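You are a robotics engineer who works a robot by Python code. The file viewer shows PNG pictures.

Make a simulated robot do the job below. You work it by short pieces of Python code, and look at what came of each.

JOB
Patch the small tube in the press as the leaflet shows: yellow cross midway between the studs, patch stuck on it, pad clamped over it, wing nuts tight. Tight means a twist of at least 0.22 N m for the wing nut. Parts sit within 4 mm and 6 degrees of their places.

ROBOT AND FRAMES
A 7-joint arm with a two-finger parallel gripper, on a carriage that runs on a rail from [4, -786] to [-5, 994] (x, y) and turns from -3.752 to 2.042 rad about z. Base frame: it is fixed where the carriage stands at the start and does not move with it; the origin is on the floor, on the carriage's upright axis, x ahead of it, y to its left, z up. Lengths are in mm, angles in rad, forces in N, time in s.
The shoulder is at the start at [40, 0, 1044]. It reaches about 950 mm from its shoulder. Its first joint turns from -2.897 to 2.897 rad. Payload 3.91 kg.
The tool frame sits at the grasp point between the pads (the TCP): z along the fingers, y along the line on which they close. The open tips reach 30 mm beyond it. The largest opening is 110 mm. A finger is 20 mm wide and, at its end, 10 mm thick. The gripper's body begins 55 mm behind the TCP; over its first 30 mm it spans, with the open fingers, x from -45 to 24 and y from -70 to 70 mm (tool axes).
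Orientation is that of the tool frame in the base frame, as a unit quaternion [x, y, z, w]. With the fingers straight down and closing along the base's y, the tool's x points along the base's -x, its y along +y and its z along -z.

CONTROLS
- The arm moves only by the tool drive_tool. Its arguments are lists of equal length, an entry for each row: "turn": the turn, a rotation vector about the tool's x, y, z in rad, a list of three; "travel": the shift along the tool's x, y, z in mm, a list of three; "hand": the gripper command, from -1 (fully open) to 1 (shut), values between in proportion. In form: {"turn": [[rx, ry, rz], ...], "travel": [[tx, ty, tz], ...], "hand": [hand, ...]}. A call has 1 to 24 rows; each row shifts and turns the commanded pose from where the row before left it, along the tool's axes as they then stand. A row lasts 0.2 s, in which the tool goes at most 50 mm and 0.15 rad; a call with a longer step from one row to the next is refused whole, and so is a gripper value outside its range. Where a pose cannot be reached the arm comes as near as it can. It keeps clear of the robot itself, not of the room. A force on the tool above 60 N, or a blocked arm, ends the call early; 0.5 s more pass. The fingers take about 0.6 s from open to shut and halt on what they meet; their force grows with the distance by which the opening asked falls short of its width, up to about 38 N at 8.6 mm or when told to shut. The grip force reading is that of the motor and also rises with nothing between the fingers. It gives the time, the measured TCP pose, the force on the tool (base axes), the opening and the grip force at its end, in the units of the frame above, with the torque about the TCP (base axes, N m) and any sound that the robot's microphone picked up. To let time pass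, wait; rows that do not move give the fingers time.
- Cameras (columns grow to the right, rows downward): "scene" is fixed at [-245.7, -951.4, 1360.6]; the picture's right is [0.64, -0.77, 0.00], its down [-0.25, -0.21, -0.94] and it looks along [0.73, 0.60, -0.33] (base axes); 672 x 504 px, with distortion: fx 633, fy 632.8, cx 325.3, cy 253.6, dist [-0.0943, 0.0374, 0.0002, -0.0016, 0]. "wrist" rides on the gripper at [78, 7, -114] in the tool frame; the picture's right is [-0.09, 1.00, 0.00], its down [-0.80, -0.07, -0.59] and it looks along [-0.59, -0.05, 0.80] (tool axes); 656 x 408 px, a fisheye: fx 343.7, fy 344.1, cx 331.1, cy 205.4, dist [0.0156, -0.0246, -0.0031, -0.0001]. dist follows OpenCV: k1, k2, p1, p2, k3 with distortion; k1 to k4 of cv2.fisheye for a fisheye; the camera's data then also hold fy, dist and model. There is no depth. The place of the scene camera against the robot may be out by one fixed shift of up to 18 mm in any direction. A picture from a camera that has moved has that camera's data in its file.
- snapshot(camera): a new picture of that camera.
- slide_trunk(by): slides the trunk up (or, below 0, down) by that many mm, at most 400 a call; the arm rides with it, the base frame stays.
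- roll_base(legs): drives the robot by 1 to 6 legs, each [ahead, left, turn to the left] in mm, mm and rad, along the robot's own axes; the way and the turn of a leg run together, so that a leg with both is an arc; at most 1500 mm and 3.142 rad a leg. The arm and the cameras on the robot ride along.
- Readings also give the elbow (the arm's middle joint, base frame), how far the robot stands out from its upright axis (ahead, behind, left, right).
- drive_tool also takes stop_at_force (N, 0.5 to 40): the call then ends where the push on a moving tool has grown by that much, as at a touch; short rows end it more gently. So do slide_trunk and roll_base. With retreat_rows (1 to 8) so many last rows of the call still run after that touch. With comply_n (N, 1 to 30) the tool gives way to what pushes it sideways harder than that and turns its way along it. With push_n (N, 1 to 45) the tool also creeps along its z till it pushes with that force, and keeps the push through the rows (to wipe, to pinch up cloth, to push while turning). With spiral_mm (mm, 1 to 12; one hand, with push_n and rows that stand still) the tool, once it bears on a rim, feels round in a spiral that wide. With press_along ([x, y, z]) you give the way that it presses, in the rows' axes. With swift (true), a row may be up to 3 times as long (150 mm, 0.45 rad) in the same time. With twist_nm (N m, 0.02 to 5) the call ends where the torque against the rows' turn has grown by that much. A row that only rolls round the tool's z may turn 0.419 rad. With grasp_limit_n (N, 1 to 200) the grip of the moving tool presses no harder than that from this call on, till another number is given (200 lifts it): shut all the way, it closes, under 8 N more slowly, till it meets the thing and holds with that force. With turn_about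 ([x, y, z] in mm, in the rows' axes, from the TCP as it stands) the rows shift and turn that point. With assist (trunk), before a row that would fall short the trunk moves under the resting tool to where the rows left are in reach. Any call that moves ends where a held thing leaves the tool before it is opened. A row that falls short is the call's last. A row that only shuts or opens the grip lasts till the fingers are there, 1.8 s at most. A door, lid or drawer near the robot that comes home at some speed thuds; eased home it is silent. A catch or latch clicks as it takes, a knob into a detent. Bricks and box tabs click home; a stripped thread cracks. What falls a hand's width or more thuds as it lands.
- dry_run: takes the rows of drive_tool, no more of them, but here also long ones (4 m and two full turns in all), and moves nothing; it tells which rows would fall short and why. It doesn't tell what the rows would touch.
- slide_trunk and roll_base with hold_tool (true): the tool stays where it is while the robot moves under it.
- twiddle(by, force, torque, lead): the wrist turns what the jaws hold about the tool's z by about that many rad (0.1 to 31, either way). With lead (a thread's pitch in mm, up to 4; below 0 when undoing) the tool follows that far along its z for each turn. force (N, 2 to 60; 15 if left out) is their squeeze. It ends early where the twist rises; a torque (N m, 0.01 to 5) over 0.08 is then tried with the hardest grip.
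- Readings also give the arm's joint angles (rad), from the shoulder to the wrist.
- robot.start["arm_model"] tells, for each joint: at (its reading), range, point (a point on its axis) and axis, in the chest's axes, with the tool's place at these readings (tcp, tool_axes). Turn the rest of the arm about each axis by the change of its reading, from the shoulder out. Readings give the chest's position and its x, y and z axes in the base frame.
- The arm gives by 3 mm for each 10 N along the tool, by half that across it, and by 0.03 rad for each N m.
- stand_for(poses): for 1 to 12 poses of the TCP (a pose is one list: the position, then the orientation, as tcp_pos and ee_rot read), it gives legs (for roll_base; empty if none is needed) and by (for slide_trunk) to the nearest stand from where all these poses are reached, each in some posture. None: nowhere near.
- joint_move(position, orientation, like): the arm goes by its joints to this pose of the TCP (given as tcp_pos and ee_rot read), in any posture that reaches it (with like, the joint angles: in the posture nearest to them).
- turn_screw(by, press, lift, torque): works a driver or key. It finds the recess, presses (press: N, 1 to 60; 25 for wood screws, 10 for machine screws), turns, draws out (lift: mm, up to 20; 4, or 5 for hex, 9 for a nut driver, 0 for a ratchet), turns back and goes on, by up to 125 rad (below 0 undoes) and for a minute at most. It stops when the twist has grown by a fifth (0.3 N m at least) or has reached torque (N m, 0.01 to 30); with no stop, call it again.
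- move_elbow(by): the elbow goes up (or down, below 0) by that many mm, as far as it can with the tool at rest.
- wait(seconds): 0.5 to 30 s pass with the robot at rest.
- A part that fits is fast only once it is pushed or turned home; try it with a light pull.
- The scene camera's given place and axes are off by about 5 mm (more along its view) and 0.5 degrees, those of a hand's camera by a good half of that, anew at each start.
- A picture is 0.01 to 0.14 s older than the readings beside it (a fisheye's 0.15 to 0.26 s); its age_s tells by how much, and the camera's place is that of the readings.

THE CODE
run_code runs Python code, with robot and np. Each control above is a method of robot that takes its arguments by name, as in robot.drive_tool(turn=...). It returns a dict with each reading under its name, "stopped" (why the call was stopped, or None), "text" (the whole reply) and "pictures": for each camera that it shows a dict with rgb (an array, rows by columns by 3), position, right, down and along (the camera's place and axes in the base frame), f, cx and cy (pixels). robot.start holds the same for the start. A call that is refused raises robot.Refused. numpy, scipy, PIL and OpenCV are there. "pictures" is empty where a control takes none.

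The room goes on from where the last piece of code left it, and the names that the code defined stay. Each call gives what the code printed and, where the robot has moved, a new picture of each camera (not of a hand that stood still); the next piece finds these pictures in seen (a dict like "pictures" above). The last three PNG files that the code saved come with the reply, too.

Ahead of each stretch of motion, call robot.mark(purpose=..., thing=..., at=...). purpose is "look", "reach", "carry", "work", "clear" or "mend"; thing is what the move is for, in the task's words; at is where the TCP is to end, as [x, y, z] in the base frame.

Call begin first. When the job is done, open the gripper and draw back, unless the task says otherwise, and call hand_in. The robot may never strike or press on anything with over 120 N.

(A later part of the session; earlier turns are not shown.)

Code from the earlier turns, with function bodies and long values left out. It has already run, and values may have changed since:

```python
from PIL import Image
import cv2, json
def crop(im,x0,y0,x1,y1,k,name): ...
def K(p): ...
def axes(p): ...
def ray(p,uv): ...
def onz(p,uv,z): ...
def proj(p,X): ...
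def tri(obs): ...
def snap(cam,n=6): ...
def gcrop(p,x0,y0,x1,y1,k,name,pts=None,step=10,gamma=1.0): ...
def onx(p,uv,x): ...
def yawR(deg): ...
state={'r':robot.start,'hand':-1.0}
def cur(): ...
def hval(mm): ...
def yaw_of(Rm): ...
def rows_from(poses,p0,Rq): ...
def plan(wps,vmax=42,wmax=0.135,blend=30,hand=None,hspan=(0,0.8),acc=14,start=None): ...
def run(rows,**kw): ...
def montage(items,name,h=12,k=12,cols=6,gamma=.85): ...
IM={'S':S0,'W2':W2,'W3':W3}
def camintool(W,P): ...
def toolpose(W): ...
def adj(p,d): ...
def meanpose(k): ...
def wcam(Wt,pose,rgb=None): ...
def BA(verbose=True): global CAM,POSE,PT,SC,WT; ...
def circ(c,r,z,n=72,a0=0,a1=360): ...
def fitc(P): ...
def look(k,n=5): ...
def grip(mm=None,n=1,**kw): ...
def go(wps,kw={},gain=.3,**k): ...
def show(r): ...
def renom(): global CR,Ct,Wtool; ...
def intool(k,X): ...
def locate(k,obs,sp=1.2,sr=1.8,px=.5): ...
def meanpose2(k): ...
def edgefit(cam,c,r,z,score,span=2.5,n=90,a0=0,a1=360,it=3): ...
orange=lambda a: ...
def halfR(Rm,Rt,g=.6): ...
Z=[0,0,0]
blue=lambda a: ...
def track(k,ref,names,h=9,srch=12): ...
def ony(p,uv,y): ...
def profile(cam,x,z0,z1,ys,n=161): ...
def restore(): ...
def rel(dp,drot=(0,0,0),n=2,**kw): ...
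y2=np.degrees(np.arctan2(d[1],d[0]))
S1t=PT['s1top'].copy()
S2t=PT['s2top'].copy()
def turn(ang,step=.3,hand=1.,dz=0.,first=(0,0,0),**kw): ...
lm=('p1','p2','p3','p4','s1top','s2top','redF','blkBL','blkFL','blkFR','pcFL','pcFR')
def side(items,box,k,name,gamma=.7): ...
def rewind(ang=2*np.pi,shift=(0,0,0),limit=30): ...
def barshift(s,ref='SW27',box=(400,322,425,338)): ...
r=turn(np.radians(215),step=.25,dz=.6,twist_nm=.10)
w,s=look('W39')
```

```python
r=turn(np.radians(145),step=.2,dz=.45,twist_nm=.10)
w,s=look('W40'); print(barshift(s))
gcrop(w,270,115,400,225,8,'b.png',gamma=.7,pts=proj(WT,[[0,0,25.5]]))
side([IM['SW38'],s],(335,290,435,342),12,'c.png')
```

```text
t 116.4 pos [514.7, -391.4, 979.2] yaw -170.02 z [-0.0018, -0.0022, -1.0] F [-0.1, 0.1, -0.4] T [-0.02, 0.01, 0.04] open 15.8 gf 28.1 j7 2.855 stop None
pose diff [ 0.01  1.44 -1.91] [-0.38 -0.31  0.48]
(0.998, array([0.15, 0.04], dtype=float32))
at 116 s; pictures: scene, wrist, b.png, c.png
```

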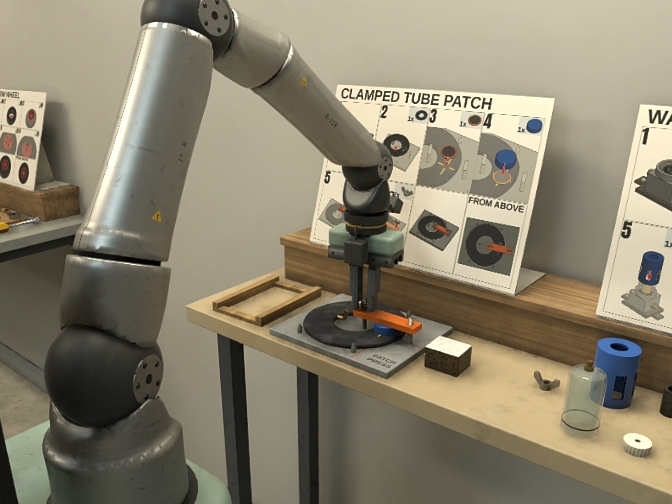

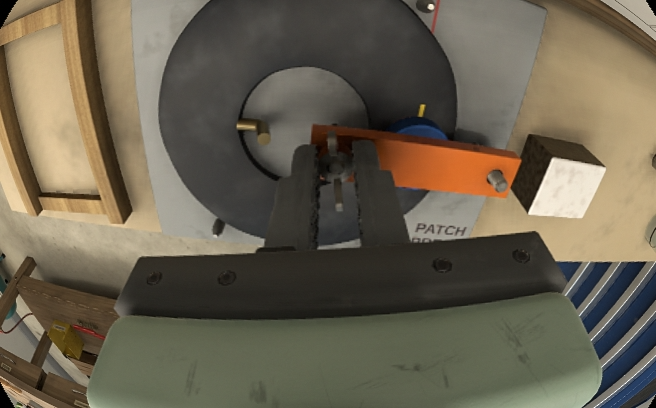

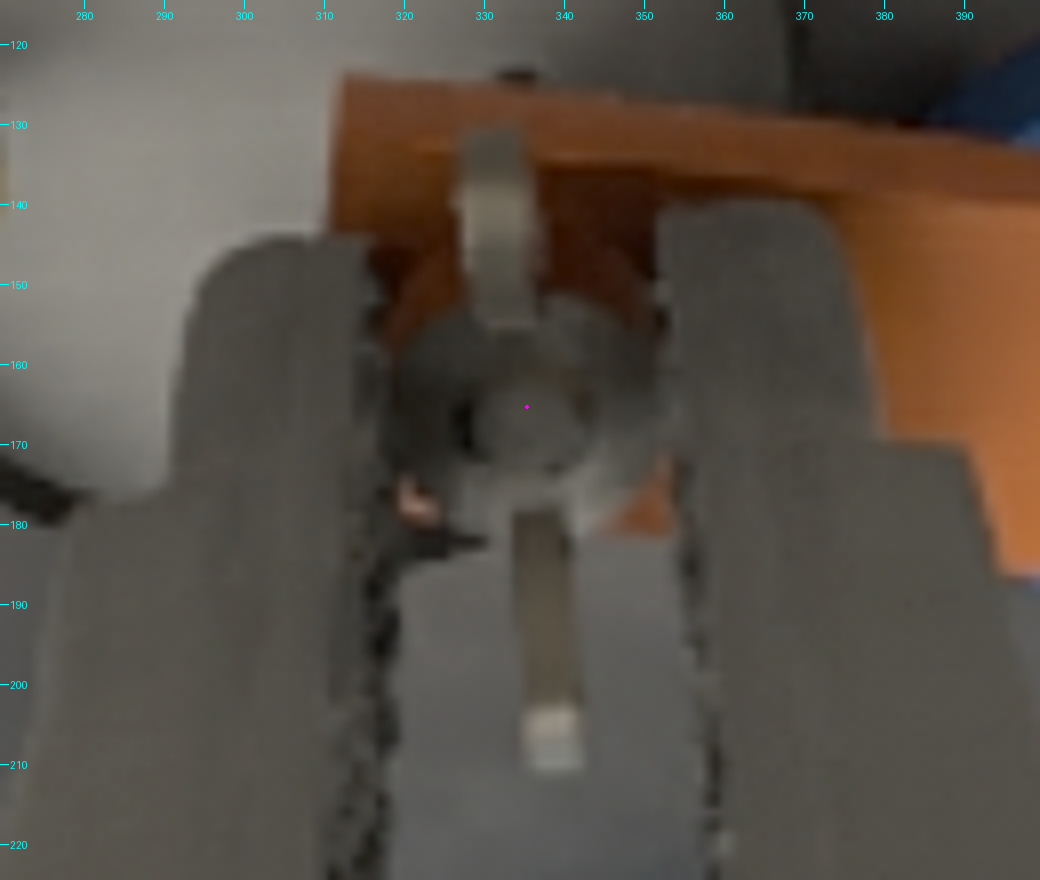

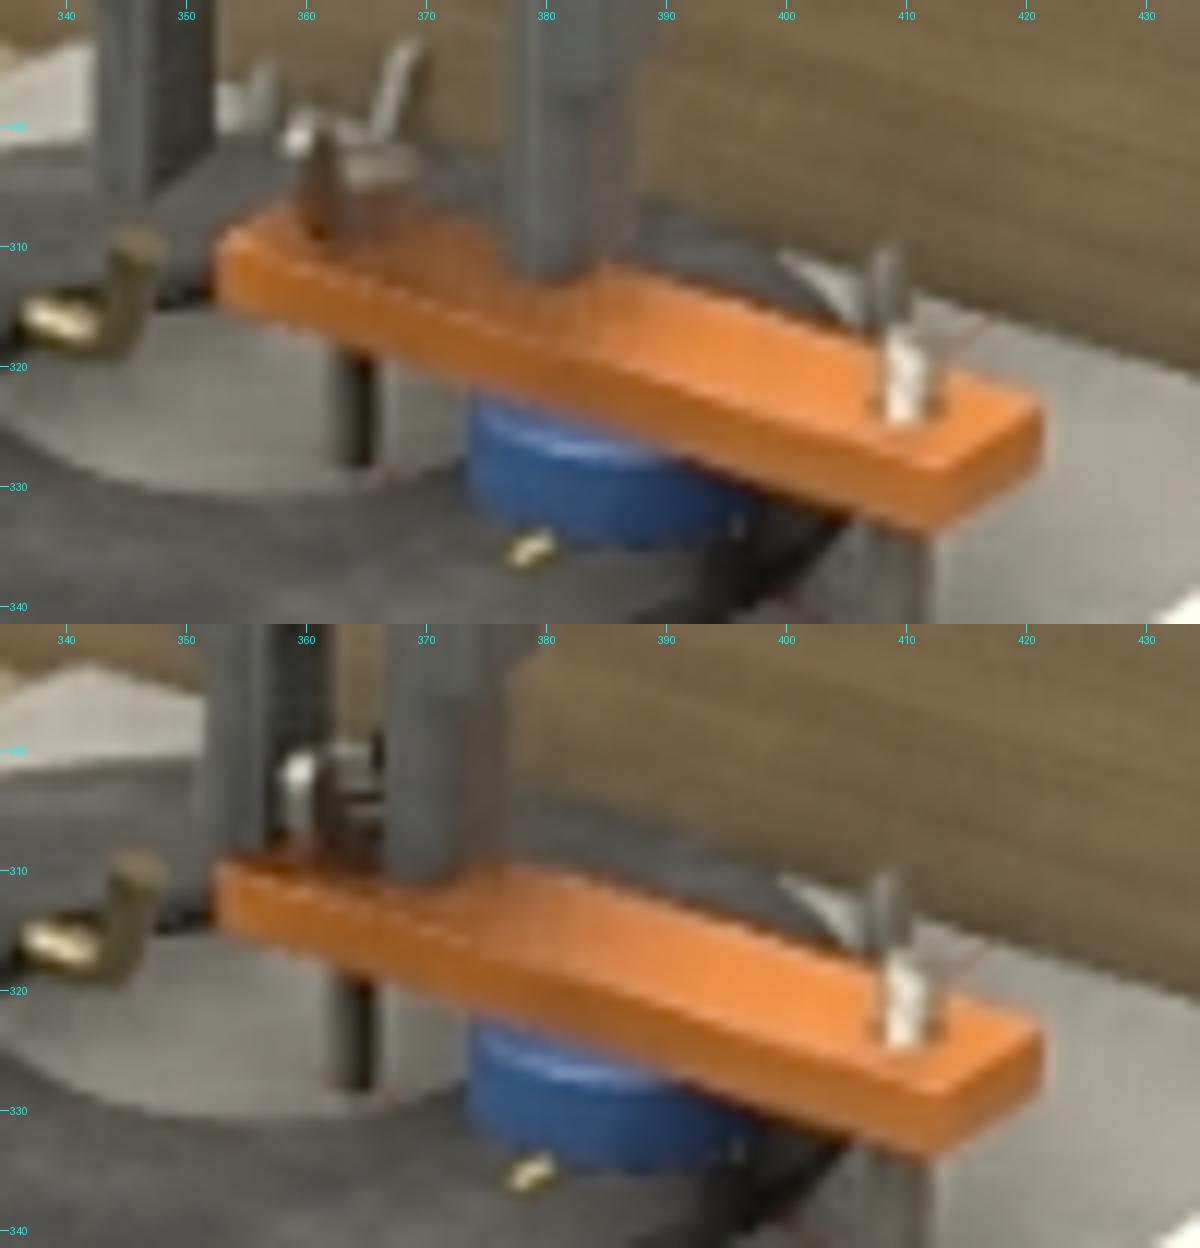

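```python
robot.mark(purpose='clear',thing='first wing nut',at=[S1t[0],S1t[1],1010])
r=grip(30)
w,s=look('W41'); p,Rm=locate('W41',track('W41','W30',('s2top','blkBL','blkBR','blkFL','blkFR'))); print(p)
N2=PT['n2'].copy(); Rn2=yawR(y2-180+.8); Rv=yawR(-170.2)
state['cmd']=(p,halfR(Rm,Rv,.4))
robot.mark(purpose='reach',thing='second wing nut',at=[N2[0],N2[1],931])
r=go([([p[0],p[1],1018],Rv),([N2[0],N2[1],1005],Rn2),([N2[0],N2[1],950],Rn2)],blend=20,vmax=36,acc=9)
w,s=look('W42')
gcrop(w,270,70,400,200,8,'a.png',gamma=.7,pts=proj(w,[N2]))
print(edgefit(w,N2,8.5,N2[2],lambda a:a[...,0],span=2.5,n=30),N2)
side([IM['SW38'],s],(335,290,435,342),12,'c.png')
```

```text
t 117.0 pos [515.1, -391.9, 979.3] yaw -170.13 z [-0.0018, -0.0022, -1.0] F [1.1, -0.1, 0.3] T [0.0, 0.02, 0.02] open 30.2 gf 0.2 j7 2.855 stop None
   {'mean force': [-0.18, 0.06, -0.41]}
pose diff [-0.87 -0.18 -1.54] [ 0.49 -0.62  0.22]
s2top 0.88 -0.5 3.25 | blkBL 1.0 1.0 2.0 | blkBR 0.99 1.25 2.5 | blkFL 0.98 1.0 2.75 | blkFR 0.99 1.5 2.5 | 
locate [ 0.53 -0.72 -2.19  1.67 -0.12 -0.73] res [ 0.85 -0.18 -0.1   0.37 -0.02 -0.27 -0.46 -0.09 -0.62 -0.04]
[ 515.19 -392.71  976.34]
t 120.8 pos [541.8, -688.4, 953.5] yaw -99.24 z [0.0028, -0.0002, -1.0] F [0.0, 0.9, 0.0] T [0.01, -0.03, -0.03] open 30.2 gf 0.2 j7 1.107 stop None
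   err [1.65 1.69 3.5 ] [-0.23 -2.82  1.86]
pose diff [-0.39  1.17  1.04] [-1.51  0.47  3.07]
(array([ 540.29, -691.63]), 7.71, 1.33) [ 540.15 -690.09  906.33]
at 121 s; pictures: scene, wrist, a.png, c.png
```

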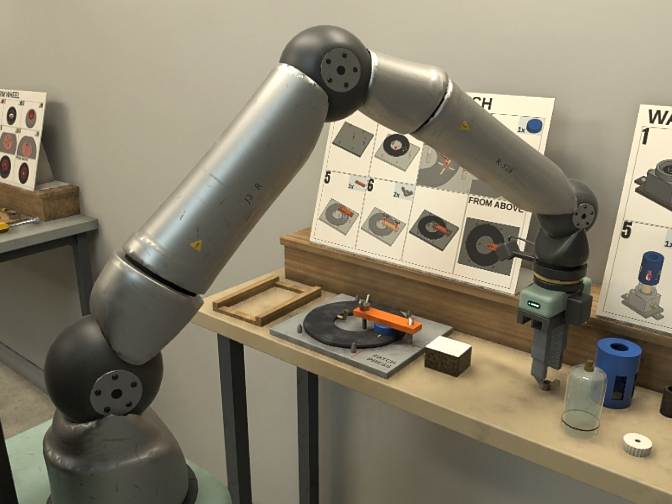

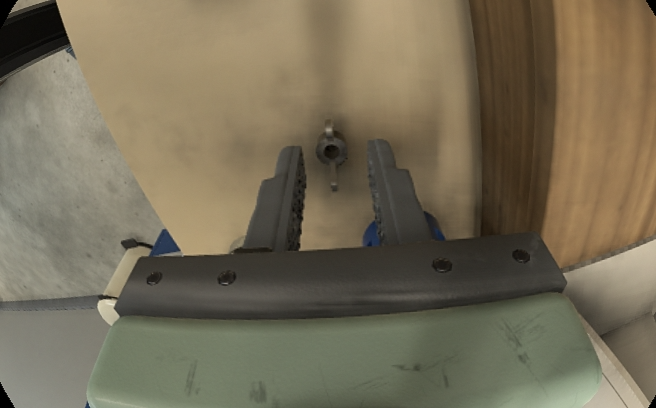

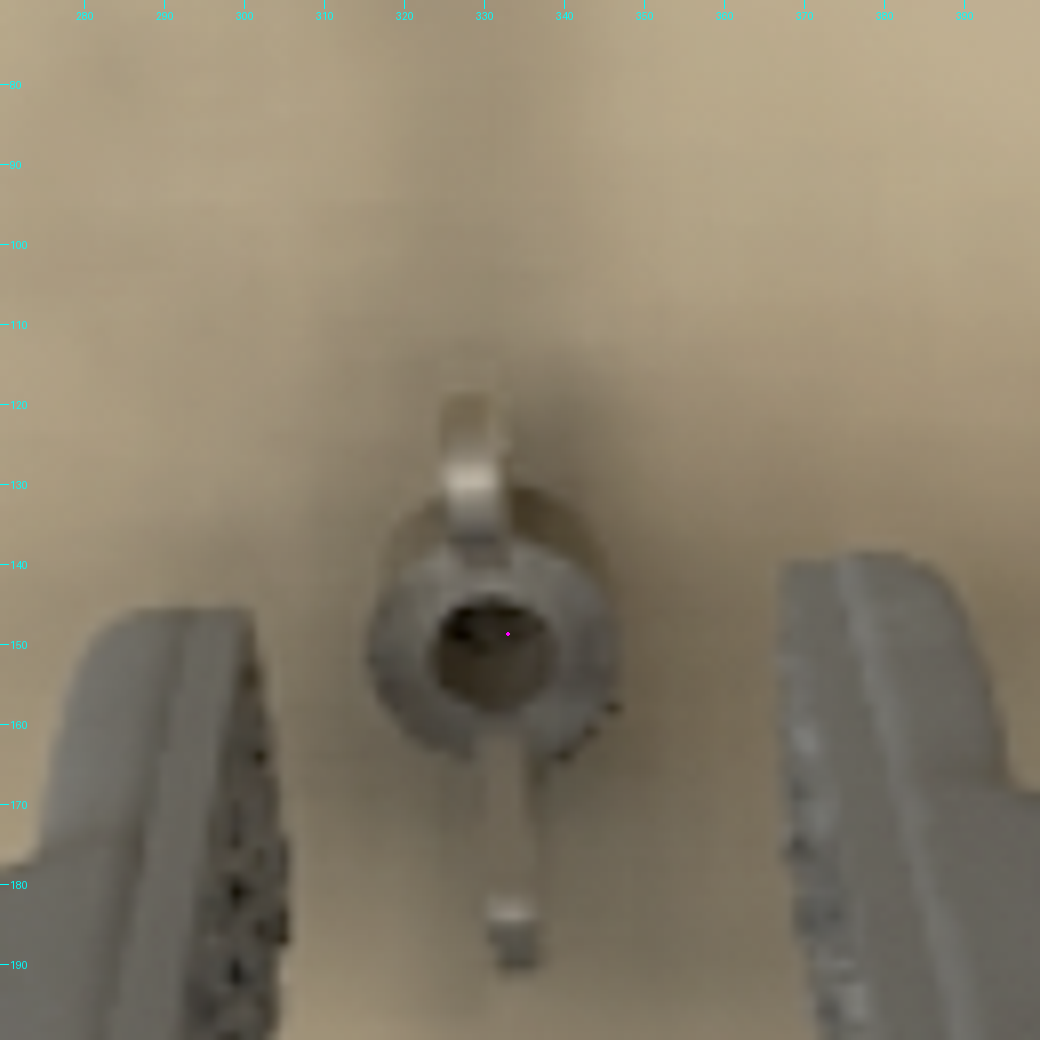

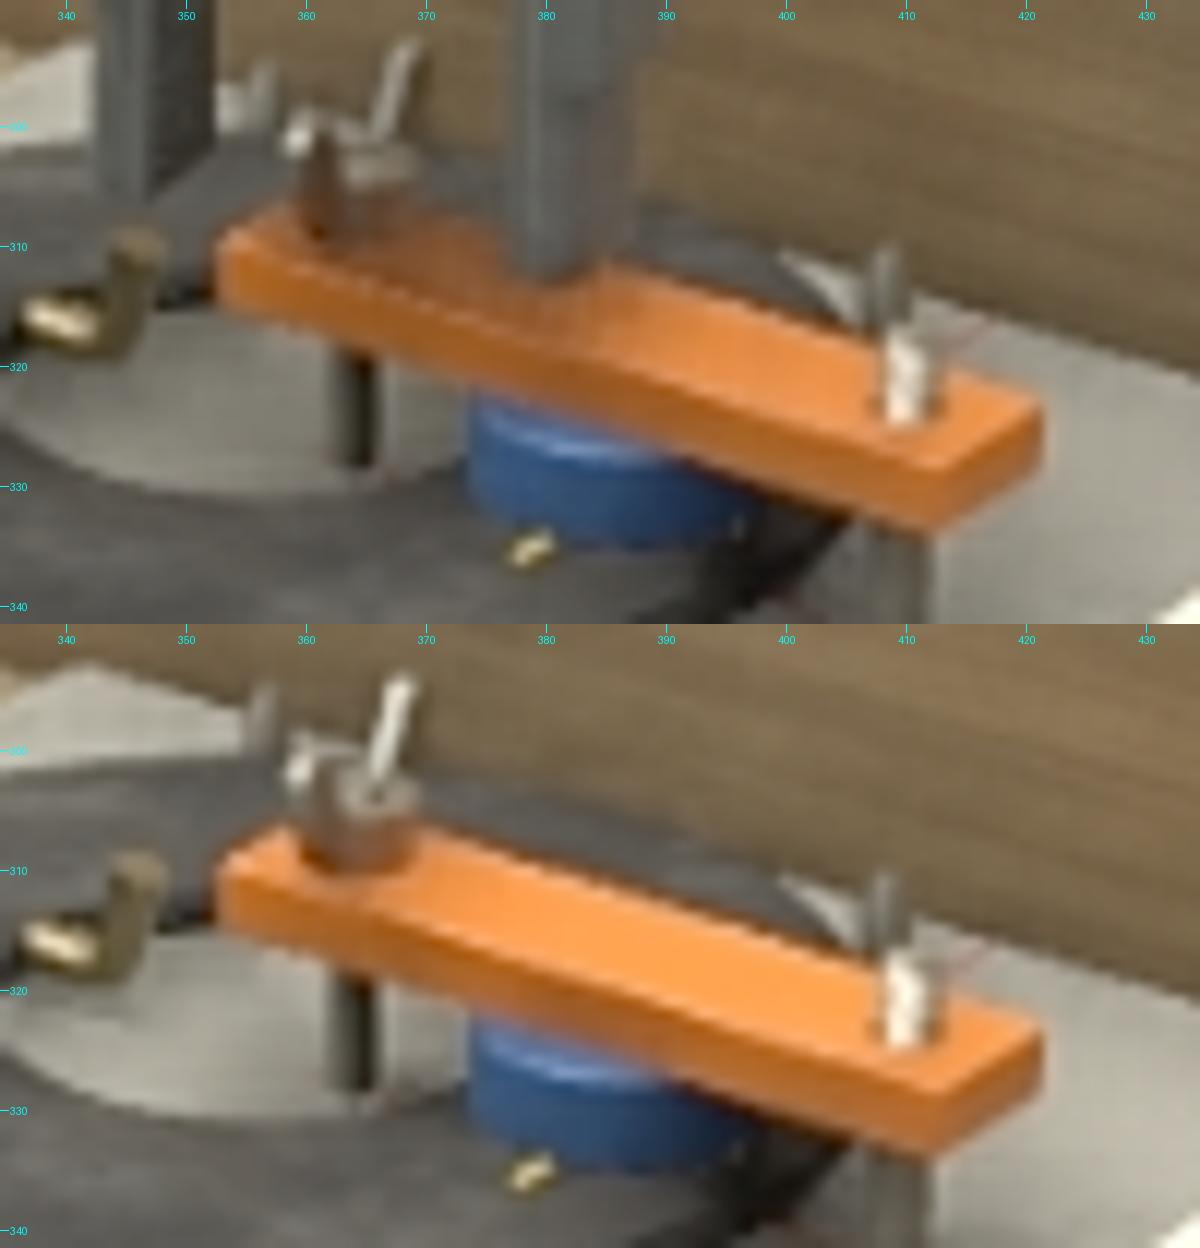

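```python
r=robot.wait(seconds=.5); show(r)
w,s=look('W42')
c,rr,sd=edgefit(w,onz(w,(331,151.5),N2[2]),4.2,N2[2],lambda a:-a[...,2],span=2,n=30); print(c,rr,sd,proj(w,[c[0],c[1],N2[2]]))
p,Rm=locate('W42',{'n2':tuple(proj(w,[c[0],c[1],N2[2]]))}); print(p)
state['cmd']=(p,halfR(Rm,Rn2,.5))
r=go([([N2[0],N2[1],938],Rn2),([N2[0],N2[1],930.8],Rn2)],vmax=6,acc=3,blend=4,kw=dict(stop_at_force=3))
if not r['stopped']: r=grip(grasp_limit_n=30)
w,s=look('W43')
wt=dict(WT); wt['rgb']=w['rgb']
print(POSE['W43'][0][2]-N2[2])
for z in(23,24,25): print(z,edgefit(wt,(0,0),4.2,z,lambda a:-a[...,2],span=2,n=30))
gcrop(w,270,100,400,230,8,'a.png',gamma=.7,pts=proj(WT,[[0,0,24.3]]))
```

```text
t 121.3 pos [541.8, -688.3, 953.5] yaw -99.24 z [0.0028, -0.0002, -1.0] F [-0.7, 0.2, 0.4] T [0.01, 0.01, 0.04] open 30.2 gf 0.0 j7 1.108 stop None
   {'mean force': [-0.02, 0.06, 0.23]}
pose diff [-0.52  1.17  1.14] [-1.53  0.57  2.87]
[ 538.98 -691.76] 4.19 0.12 [331.71 152.03]
locate [ 1.03  1.21 -0.74  0.13 -0.11  0.  ] res [ 0.06 -0.15]
[ 542.57 -686.51  953.34]
t 123.0 pos [538.2, -691.1, 929.8] yaw -99.24 z [0.0028, -0.0002, -1.0] F [1.0, 0.1, 0.6] T [0.0, -0.01, -0.01] open 30.2 gf 0.0 j7 1.108 stop None
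   err [-1.95 -1.01 -1.  ] [-0.23 -2.82  1.86]
t 123.7 pos [538.1, -691.1, 929.7] yaw -99.24 z [0.0028, -0.0002, -1.0] F [-0.8, 0.7, 0.0] T [0.0, 0.02, 0.03] open 15.6 gf 27.6 j7 1.108 stop None
   {'mean force': [-0.11, -0.2, 0.07]}
pose diff [1.34 0.24 0.1 ] [-1.94  2.05  1.85]
23.422315079461214
23 (array([-1.16,  0.06]), 4.18, 0.2)
24 (array([-1.76,  0.03]), 4.2, 0.2)
25 (array([-2.35, -0.  ]), 4.23, 0.2)
at 124 s; pictures: scene, wrist, a.png
```

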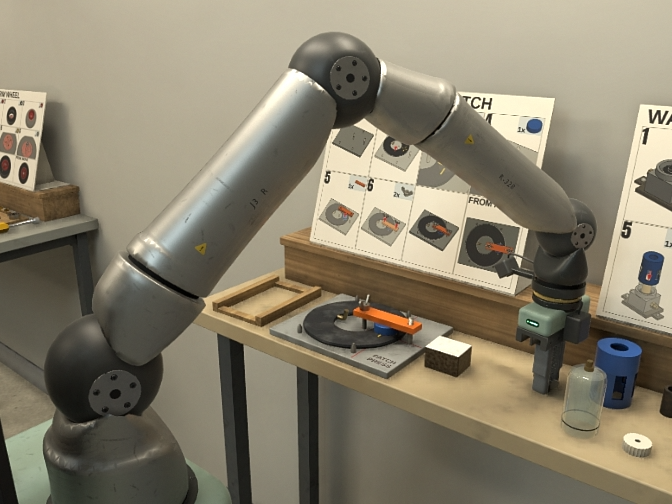

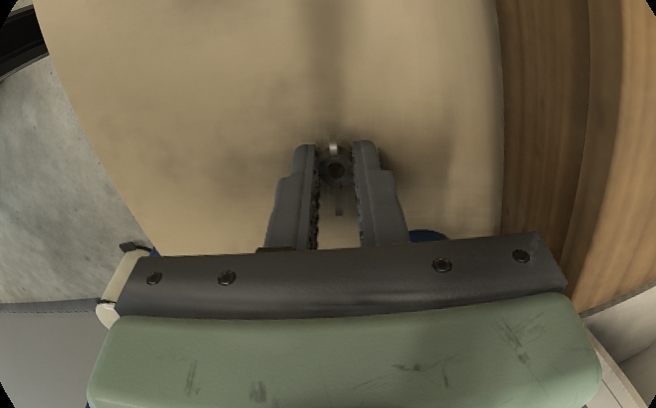

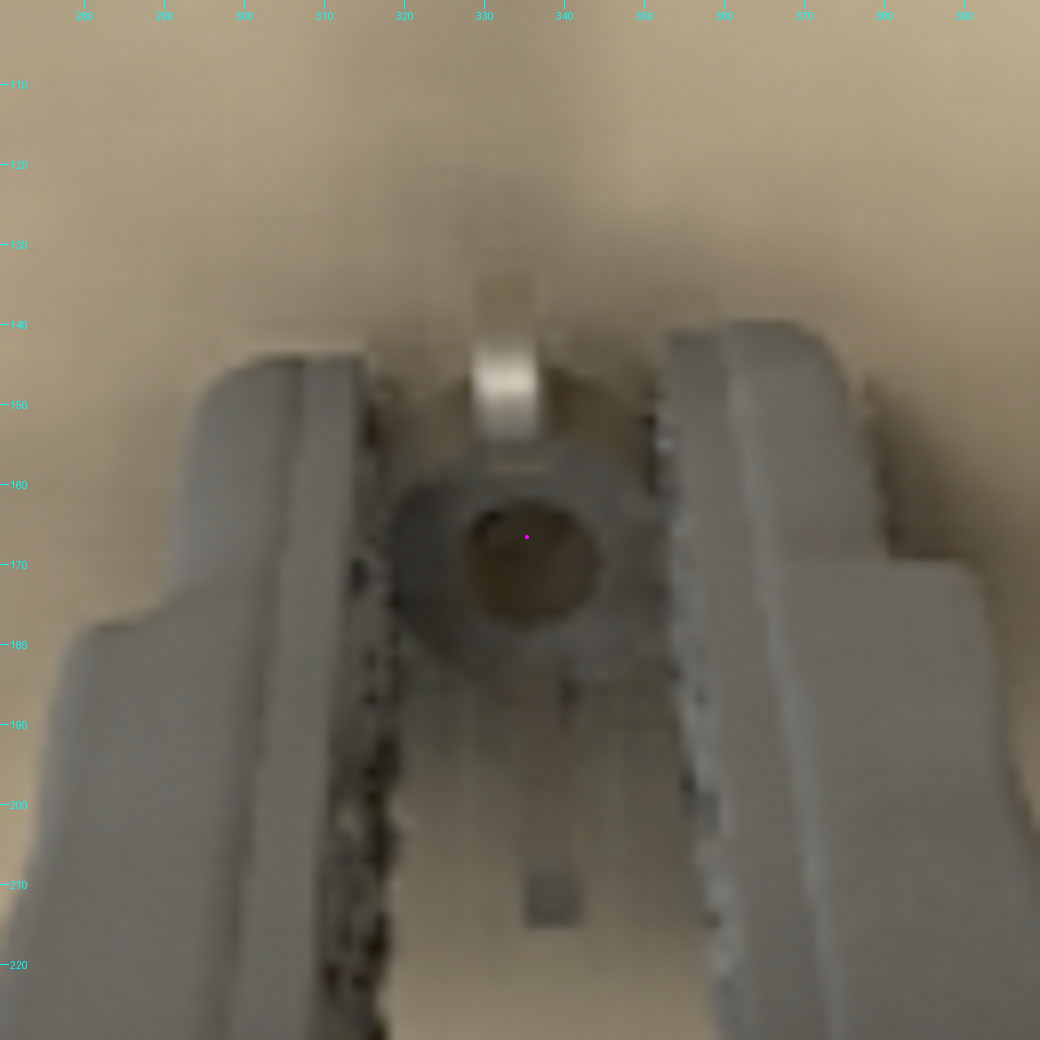

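```python
nut=np.array([-1.4,0.05,32.4]); Rw=yawR(50); T=S2t+[0,0,6]-Rw.apply(nut); p=(POSE['W43'][0]+state['cmd'][0])/2
state['cmd']=(p,state['cmd'][1])
robot.mark(purpose='carry',thing='second wing nut',at=(T-[0,0,11]).tolist())
rows=plan([([p[0]-2,p[1],1000],yawR(-90)),([T[0],T[1],1012],Rw),(T,Rw)],start=state['cmd'],blend=20,vmax=34,acc=8,wmax=.145)
for k,v in(('turn',Z),('travel',Z),('hand',1.)): rows[k]+= [v]*2
# one flowing call where it fits
print(len(rows['hand']))
r=run(rows)
w,s=look('W44')
L12=('p2','p1','redF','blkBL','pcBR')
o=track('W44','W12',L12); p,Rm=locate('W44',o); e=p+Rm.apply(nut)-S2t; print('nut-stud',e,Rm.apply([0,0,1000]))
gcrop(w,20,0,620,270,3,'a.png',gamma=.7,step=20,pts=proj(CAM['W44'],[PT[k] for k in lm+('pcBR','blkBR')]))
gcrop(IM['W44'],300,115,370,225,10,'b.png',gamma=.7,pts=proj(CAM['W44'],circ(S2t,4.8,943.3,24)))
gcrop(s,375,285,445,345,15,'c.png',gamma=.7)
```

```text
27
t 129.0 pos [513.1, -481.9, 995.4] yaw 49.80 z [-0.0036, -0.0017, -1.0] F [0.4, 0.2, 0.5] T [-0.01, 0.01, 0.02] open 15.6 gf 27.9 j7 -0.881 stop None
t 129.6 pos [513.4, -482.4, 992.4] yaw 49.80 z [-0.0036, -0.0017, -1.0] F [0.2, 0.3, -0.2] T [0.0, 0.01, 0.04] open 15.6 gf 28.4 j7 -0.878 stop None
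   {'mean force': [0.17, 0.02, 0.07]}
pose diff [ 0.19  2.35 -0.17] [-0.53 -0.13 -0.41]
p2 0.86 1.25 0.25 | p1 0.99 1.0 1.0 | redF 0.96 1.25 0.75 | blkBL 0.93 1.5 0.25 | pcBR 0.96 0.0 1.0 | 
locate [ 0.47 -0.46 -0.73 -0.36  0.76  0.6 ] res [ 0.12  0.41 -0.06 -0.29  0.08 -0.16 -0.56  0.18  0.5  -0.37]
nut-stud [-1.29 -1.69  5.35] [  -4.32   -2.31 -999.99]
at 130 s; pictures: scene, wrist, a.png, b.png, c.png
```

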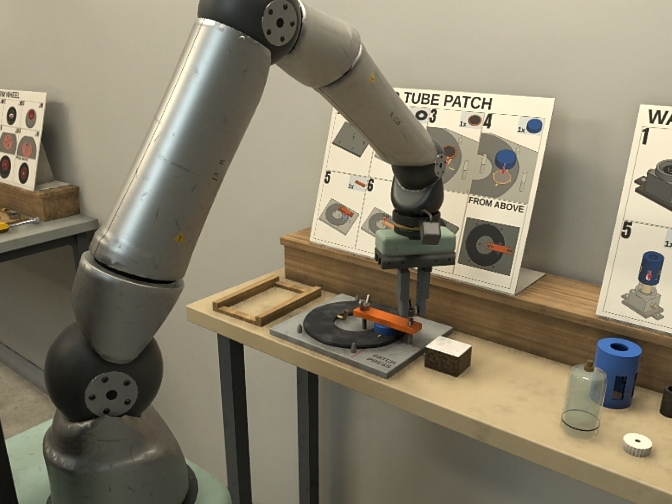

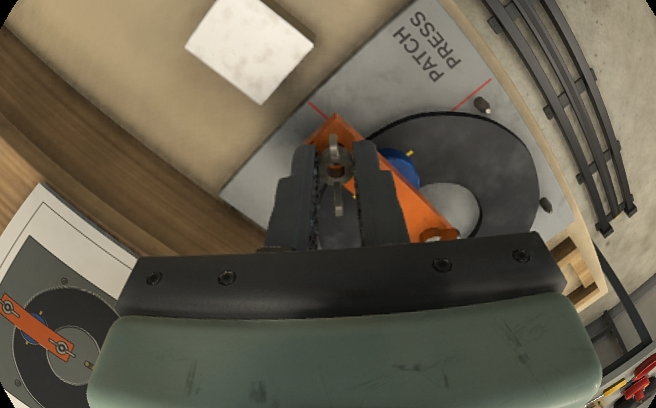

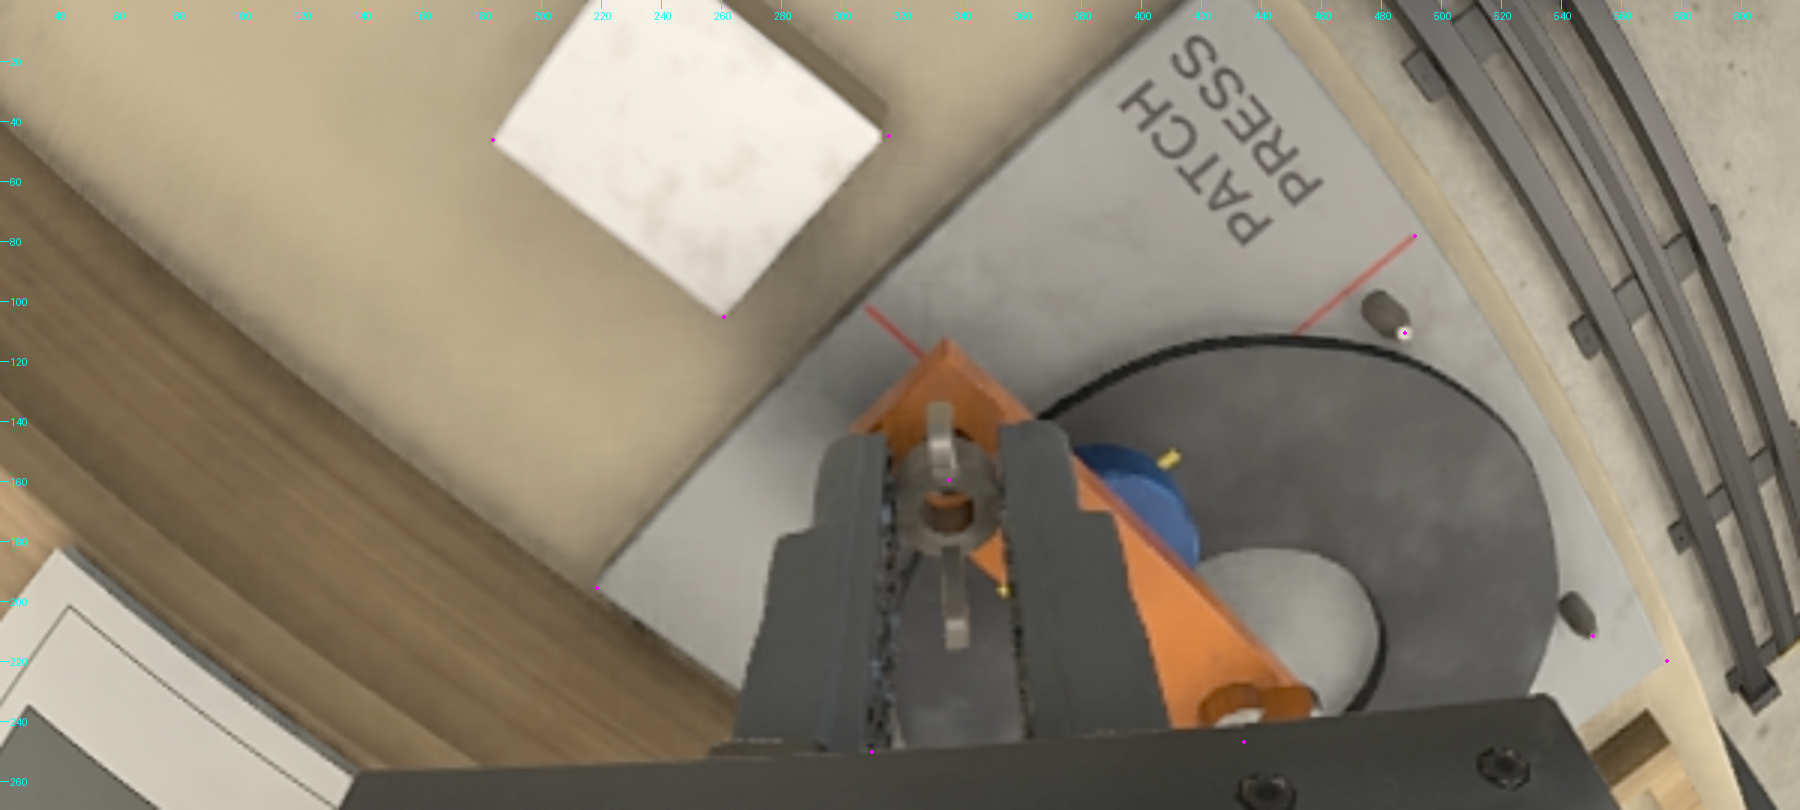

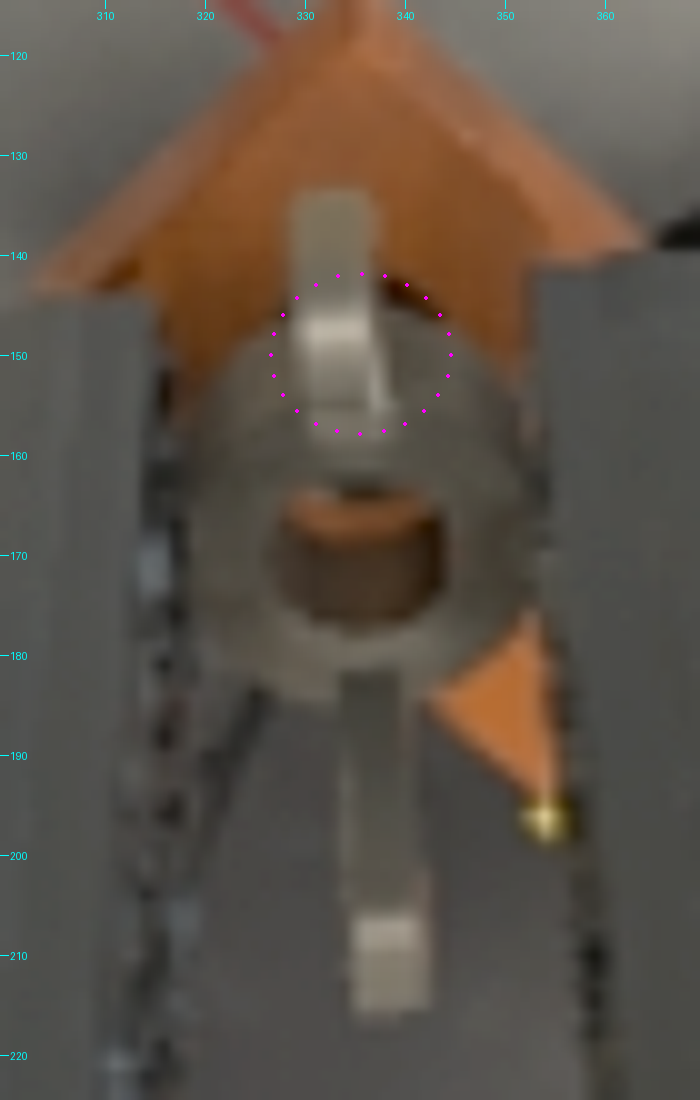

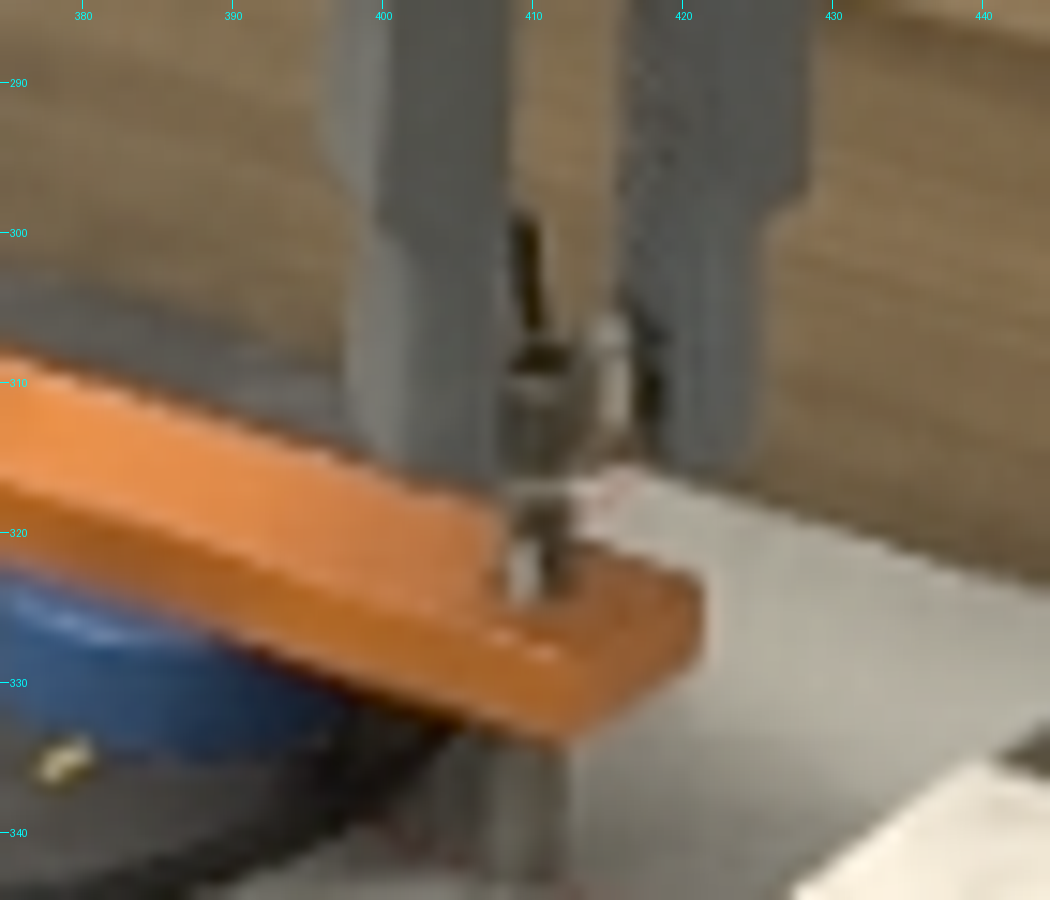

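```python
def steps_(steps,**kw):
    p0,Rm0=cur(); r=robot.drive_tool(turn=[Z]*len(steps),travel=Rm0.inv().apply(np.array(steps,float)).tolist(),hand=[state['hand']]*len(steps),**kw); show(r); state['cmd']=cur(); return r
r=steps_([[-e[0]*.6,-e[1]*.6,-2],[-e[0]*.35,-e[1]*.35,-2],Z,Z])
w,s=look('W45'); p,Rm=locate('W45',track('W45','W12',L12)); e=p+Rm.apply(nut)-S2t; print('nut-stud',e,Rm.apply([0,0,1000]))
if np.linalg.norm(e[:2])<1.0:
    r=steps_([[-e[0],-e[1],-.8]]+[[0,0,-1.2]]*7,stop_at_force=4)
    w,s=look('W46'); p,Rm=locate('W46',track('W46','W12',L12)); e=p+Rm.apply(nut)-S2t; print('nut-stud',e,Rm.apply([0,0,1000]))
gcrop(w,300,115,370,225,10,'b.png',gamma=.7)
gcrop(s,375,285,445,345,15,'c.png',gamma=.7)
```

```text
t 130.5 pos [514.9, -480.0, 988.8] yaw 49.80 z [-0.0036, -0.0017, -1.0] F [0.1, -0.4, -0.8] T [0.01, -0.02, 0.01] open 15.6 gf 27.8 j7 -0.855 stop None
   {'mean force': [0.51, -0.06, -0.66]}
pose diff [ 0.41 -0.24 -0.85] [-2.26 -2.05  1.42]
p2 0.9 1.5 0.25 | p1 0.99 1.0 0.75 | redF 0.94 1.5 0.5 | blkBL 0.94 1.25 0.0 | pcBR 0.96 -0.25 1.0 | 
locate [ 0.59 -0.31 -0.96 -0.01  0.81  0.68] res [ 0.02  0.23  0.08 -0.1  -0.03 -0.12 -0.48  0.22  0.54 -0.41]
nut-stud [ 0.46 -0.45  1.18] [  -3.41   -2.83 -999.99]
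t 132.6 pos [514.5, -479.6, 980.8] yaw 49.80 z [-0.0018, -0.0008, -1.0] F [2.2, 0.6, 1.2] T [0.08, -0.03, -0.02] open 15.6 gf 28.2 j7 -0.853 stop stopped in row 8: the force on the tool changed by as much as was asked; the commanded pose now lies on the row's line, as far along as the tool got
   {'stopped in row 8': "the force on the tool changed by as much as was asked; the commanded pose now lies on the row's line, as far along as the tool got"}
pose diff [1.13 0.28 0.11] [ 0.13 -0.05  0.58]
p2 0.87 1.25 0.5 | p1 0.99 0.75 0.75 | redF 0.96 1.25 1.0 | blkBL 0.94 1.75 0.75 | pcBR 0.97 -0.25 0.75 | 
locate [ 0.37 -0.6  -0.58  0.22  0.72  0.85] res [ 0.03  0.34 -0.02 -0.02  0.   -0.21 -0.67 -0.14  0.82 -0.07]
nut-stud [ 0.24  0.   -5.96] [   -2.51    -0.56 -1000.  ]
at 133 s; pictures: scene, wrist, b.png, c.png
```

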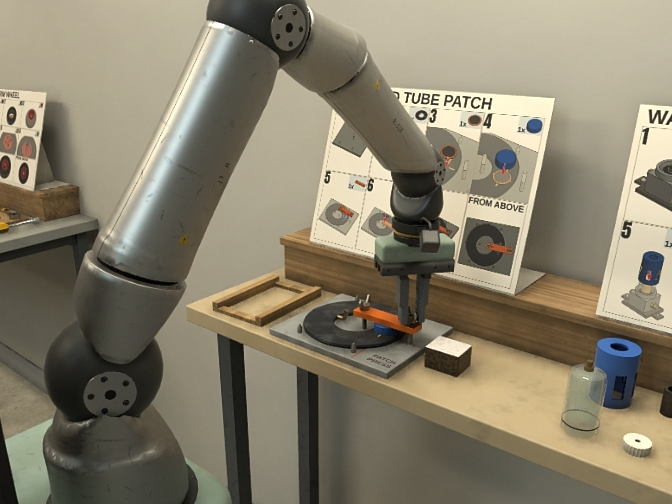

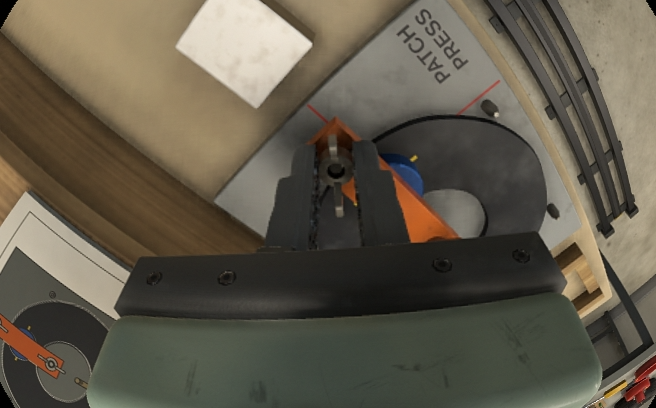

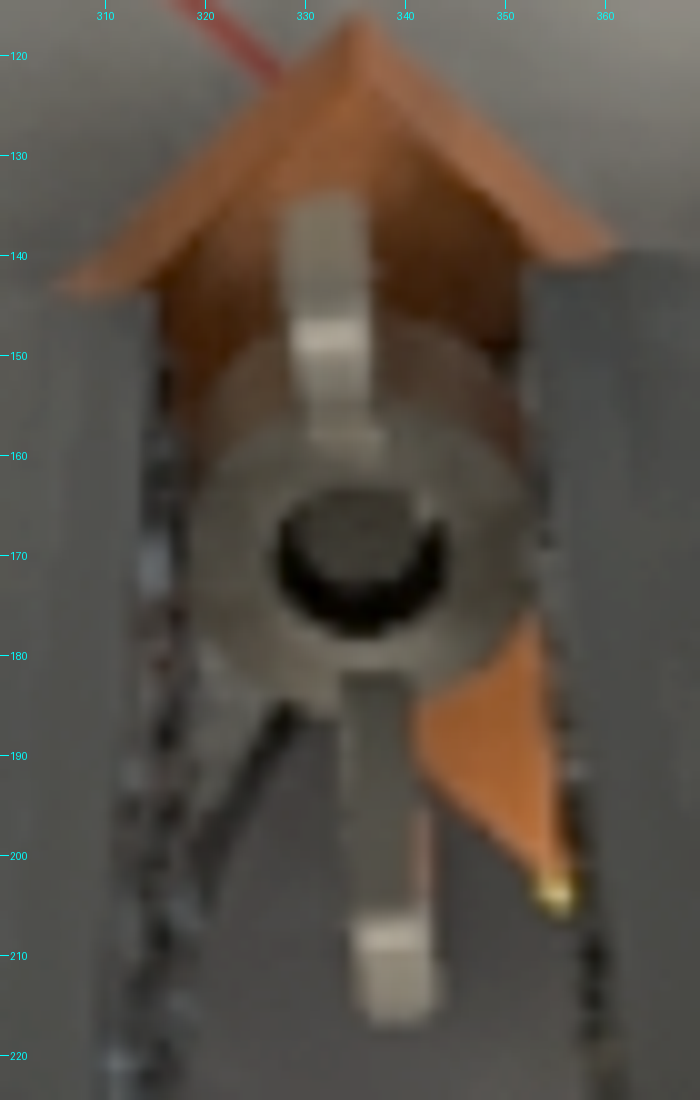

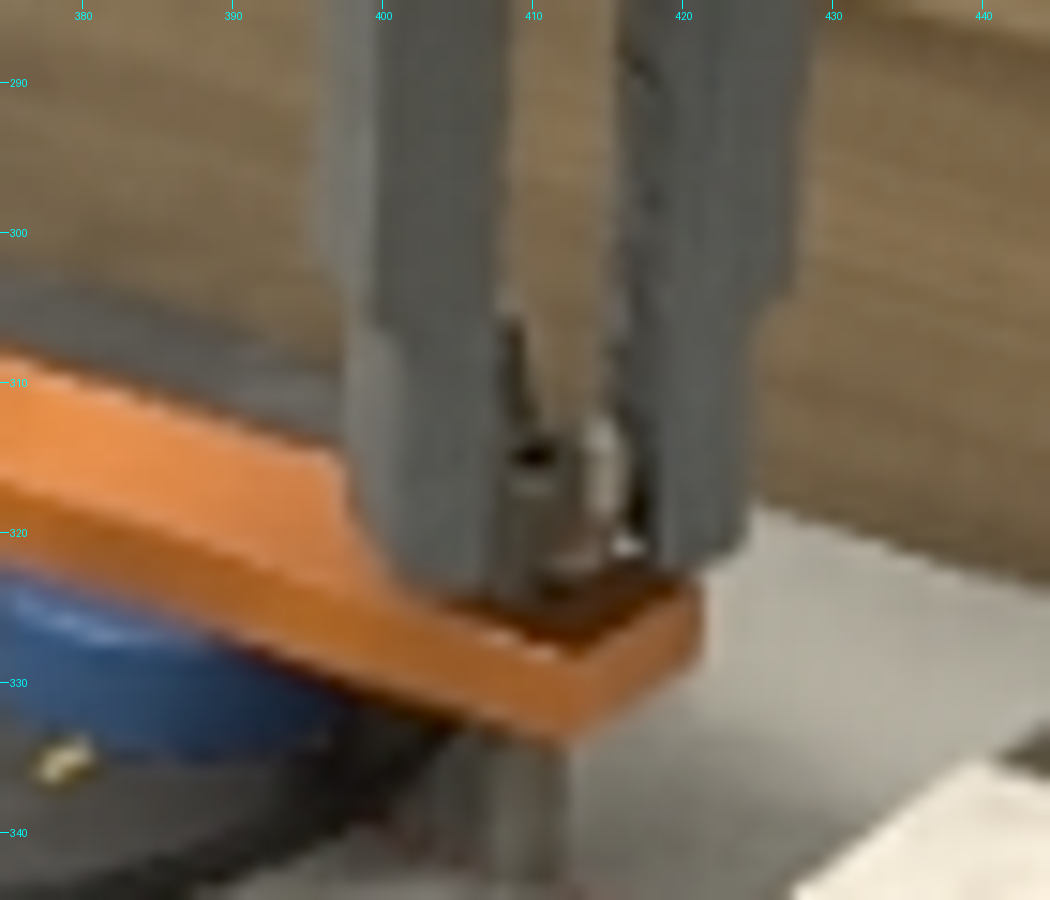

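```python
robot.mark(purpose='work',thing='second wing nut',at=[S2t[0],S2t[1],977])
r=turn(np.radians(220),step=.3,push_n=4,twist_nm=.13,turn_about=[-1.4,0,0])
print(r['joint angles'],r["joints allow a turn about the tool's z of"])
if not r['stopped']:
    r=robot.drive_tool(turn=[Z]*2,travel=[[0,0,-1.5],Z],hand=[1,hval(52)]); show(r); state['hand']=hval(52)
w,s=look('W47')
gcrop(w,270,115,400,225,8,'b.png',gamma=.7,pts=proj(WT,[[0,0,24]]))
gcrop(s,375,285,445,345,15,'c.png',gamma=.7)
n=16; print(robot.dry_run(turn=[[0,0,-2*np.pi/n]]*n,travel=[Z]*n,hand=[hval(52)]*n)['text'])
```

```text
t 135.7 pos [516.2, -479.0, 979.6] yaw -170.02 z [0.0022, -0.0018, -1.0] F [1.2, 0.5, 5.0] T [-0.03, -0.01, 0.0] open 15.6 gf 27.3 j7 2.639 stop None
[-0.201, 0.412, -0.428, 1.873, 0.211, 0.899, 2.639] [1.047, -6.283]
t 136.4 pos [516.0, -479.0, 979.5] yaw -170.13 z [0.0023, -0.0038, -1.0] F [-0.2, -0.3, 0.0] T [0.02, -0.03, 0.04] open 51.9 gf 0.1 j7 2.641 stop None
pose diff [0.35 0.24 0.92] [0.37 1.71 2.42]
every row is in reach
at 136 s; pictures: scene, wrist, b.png, c.png
```

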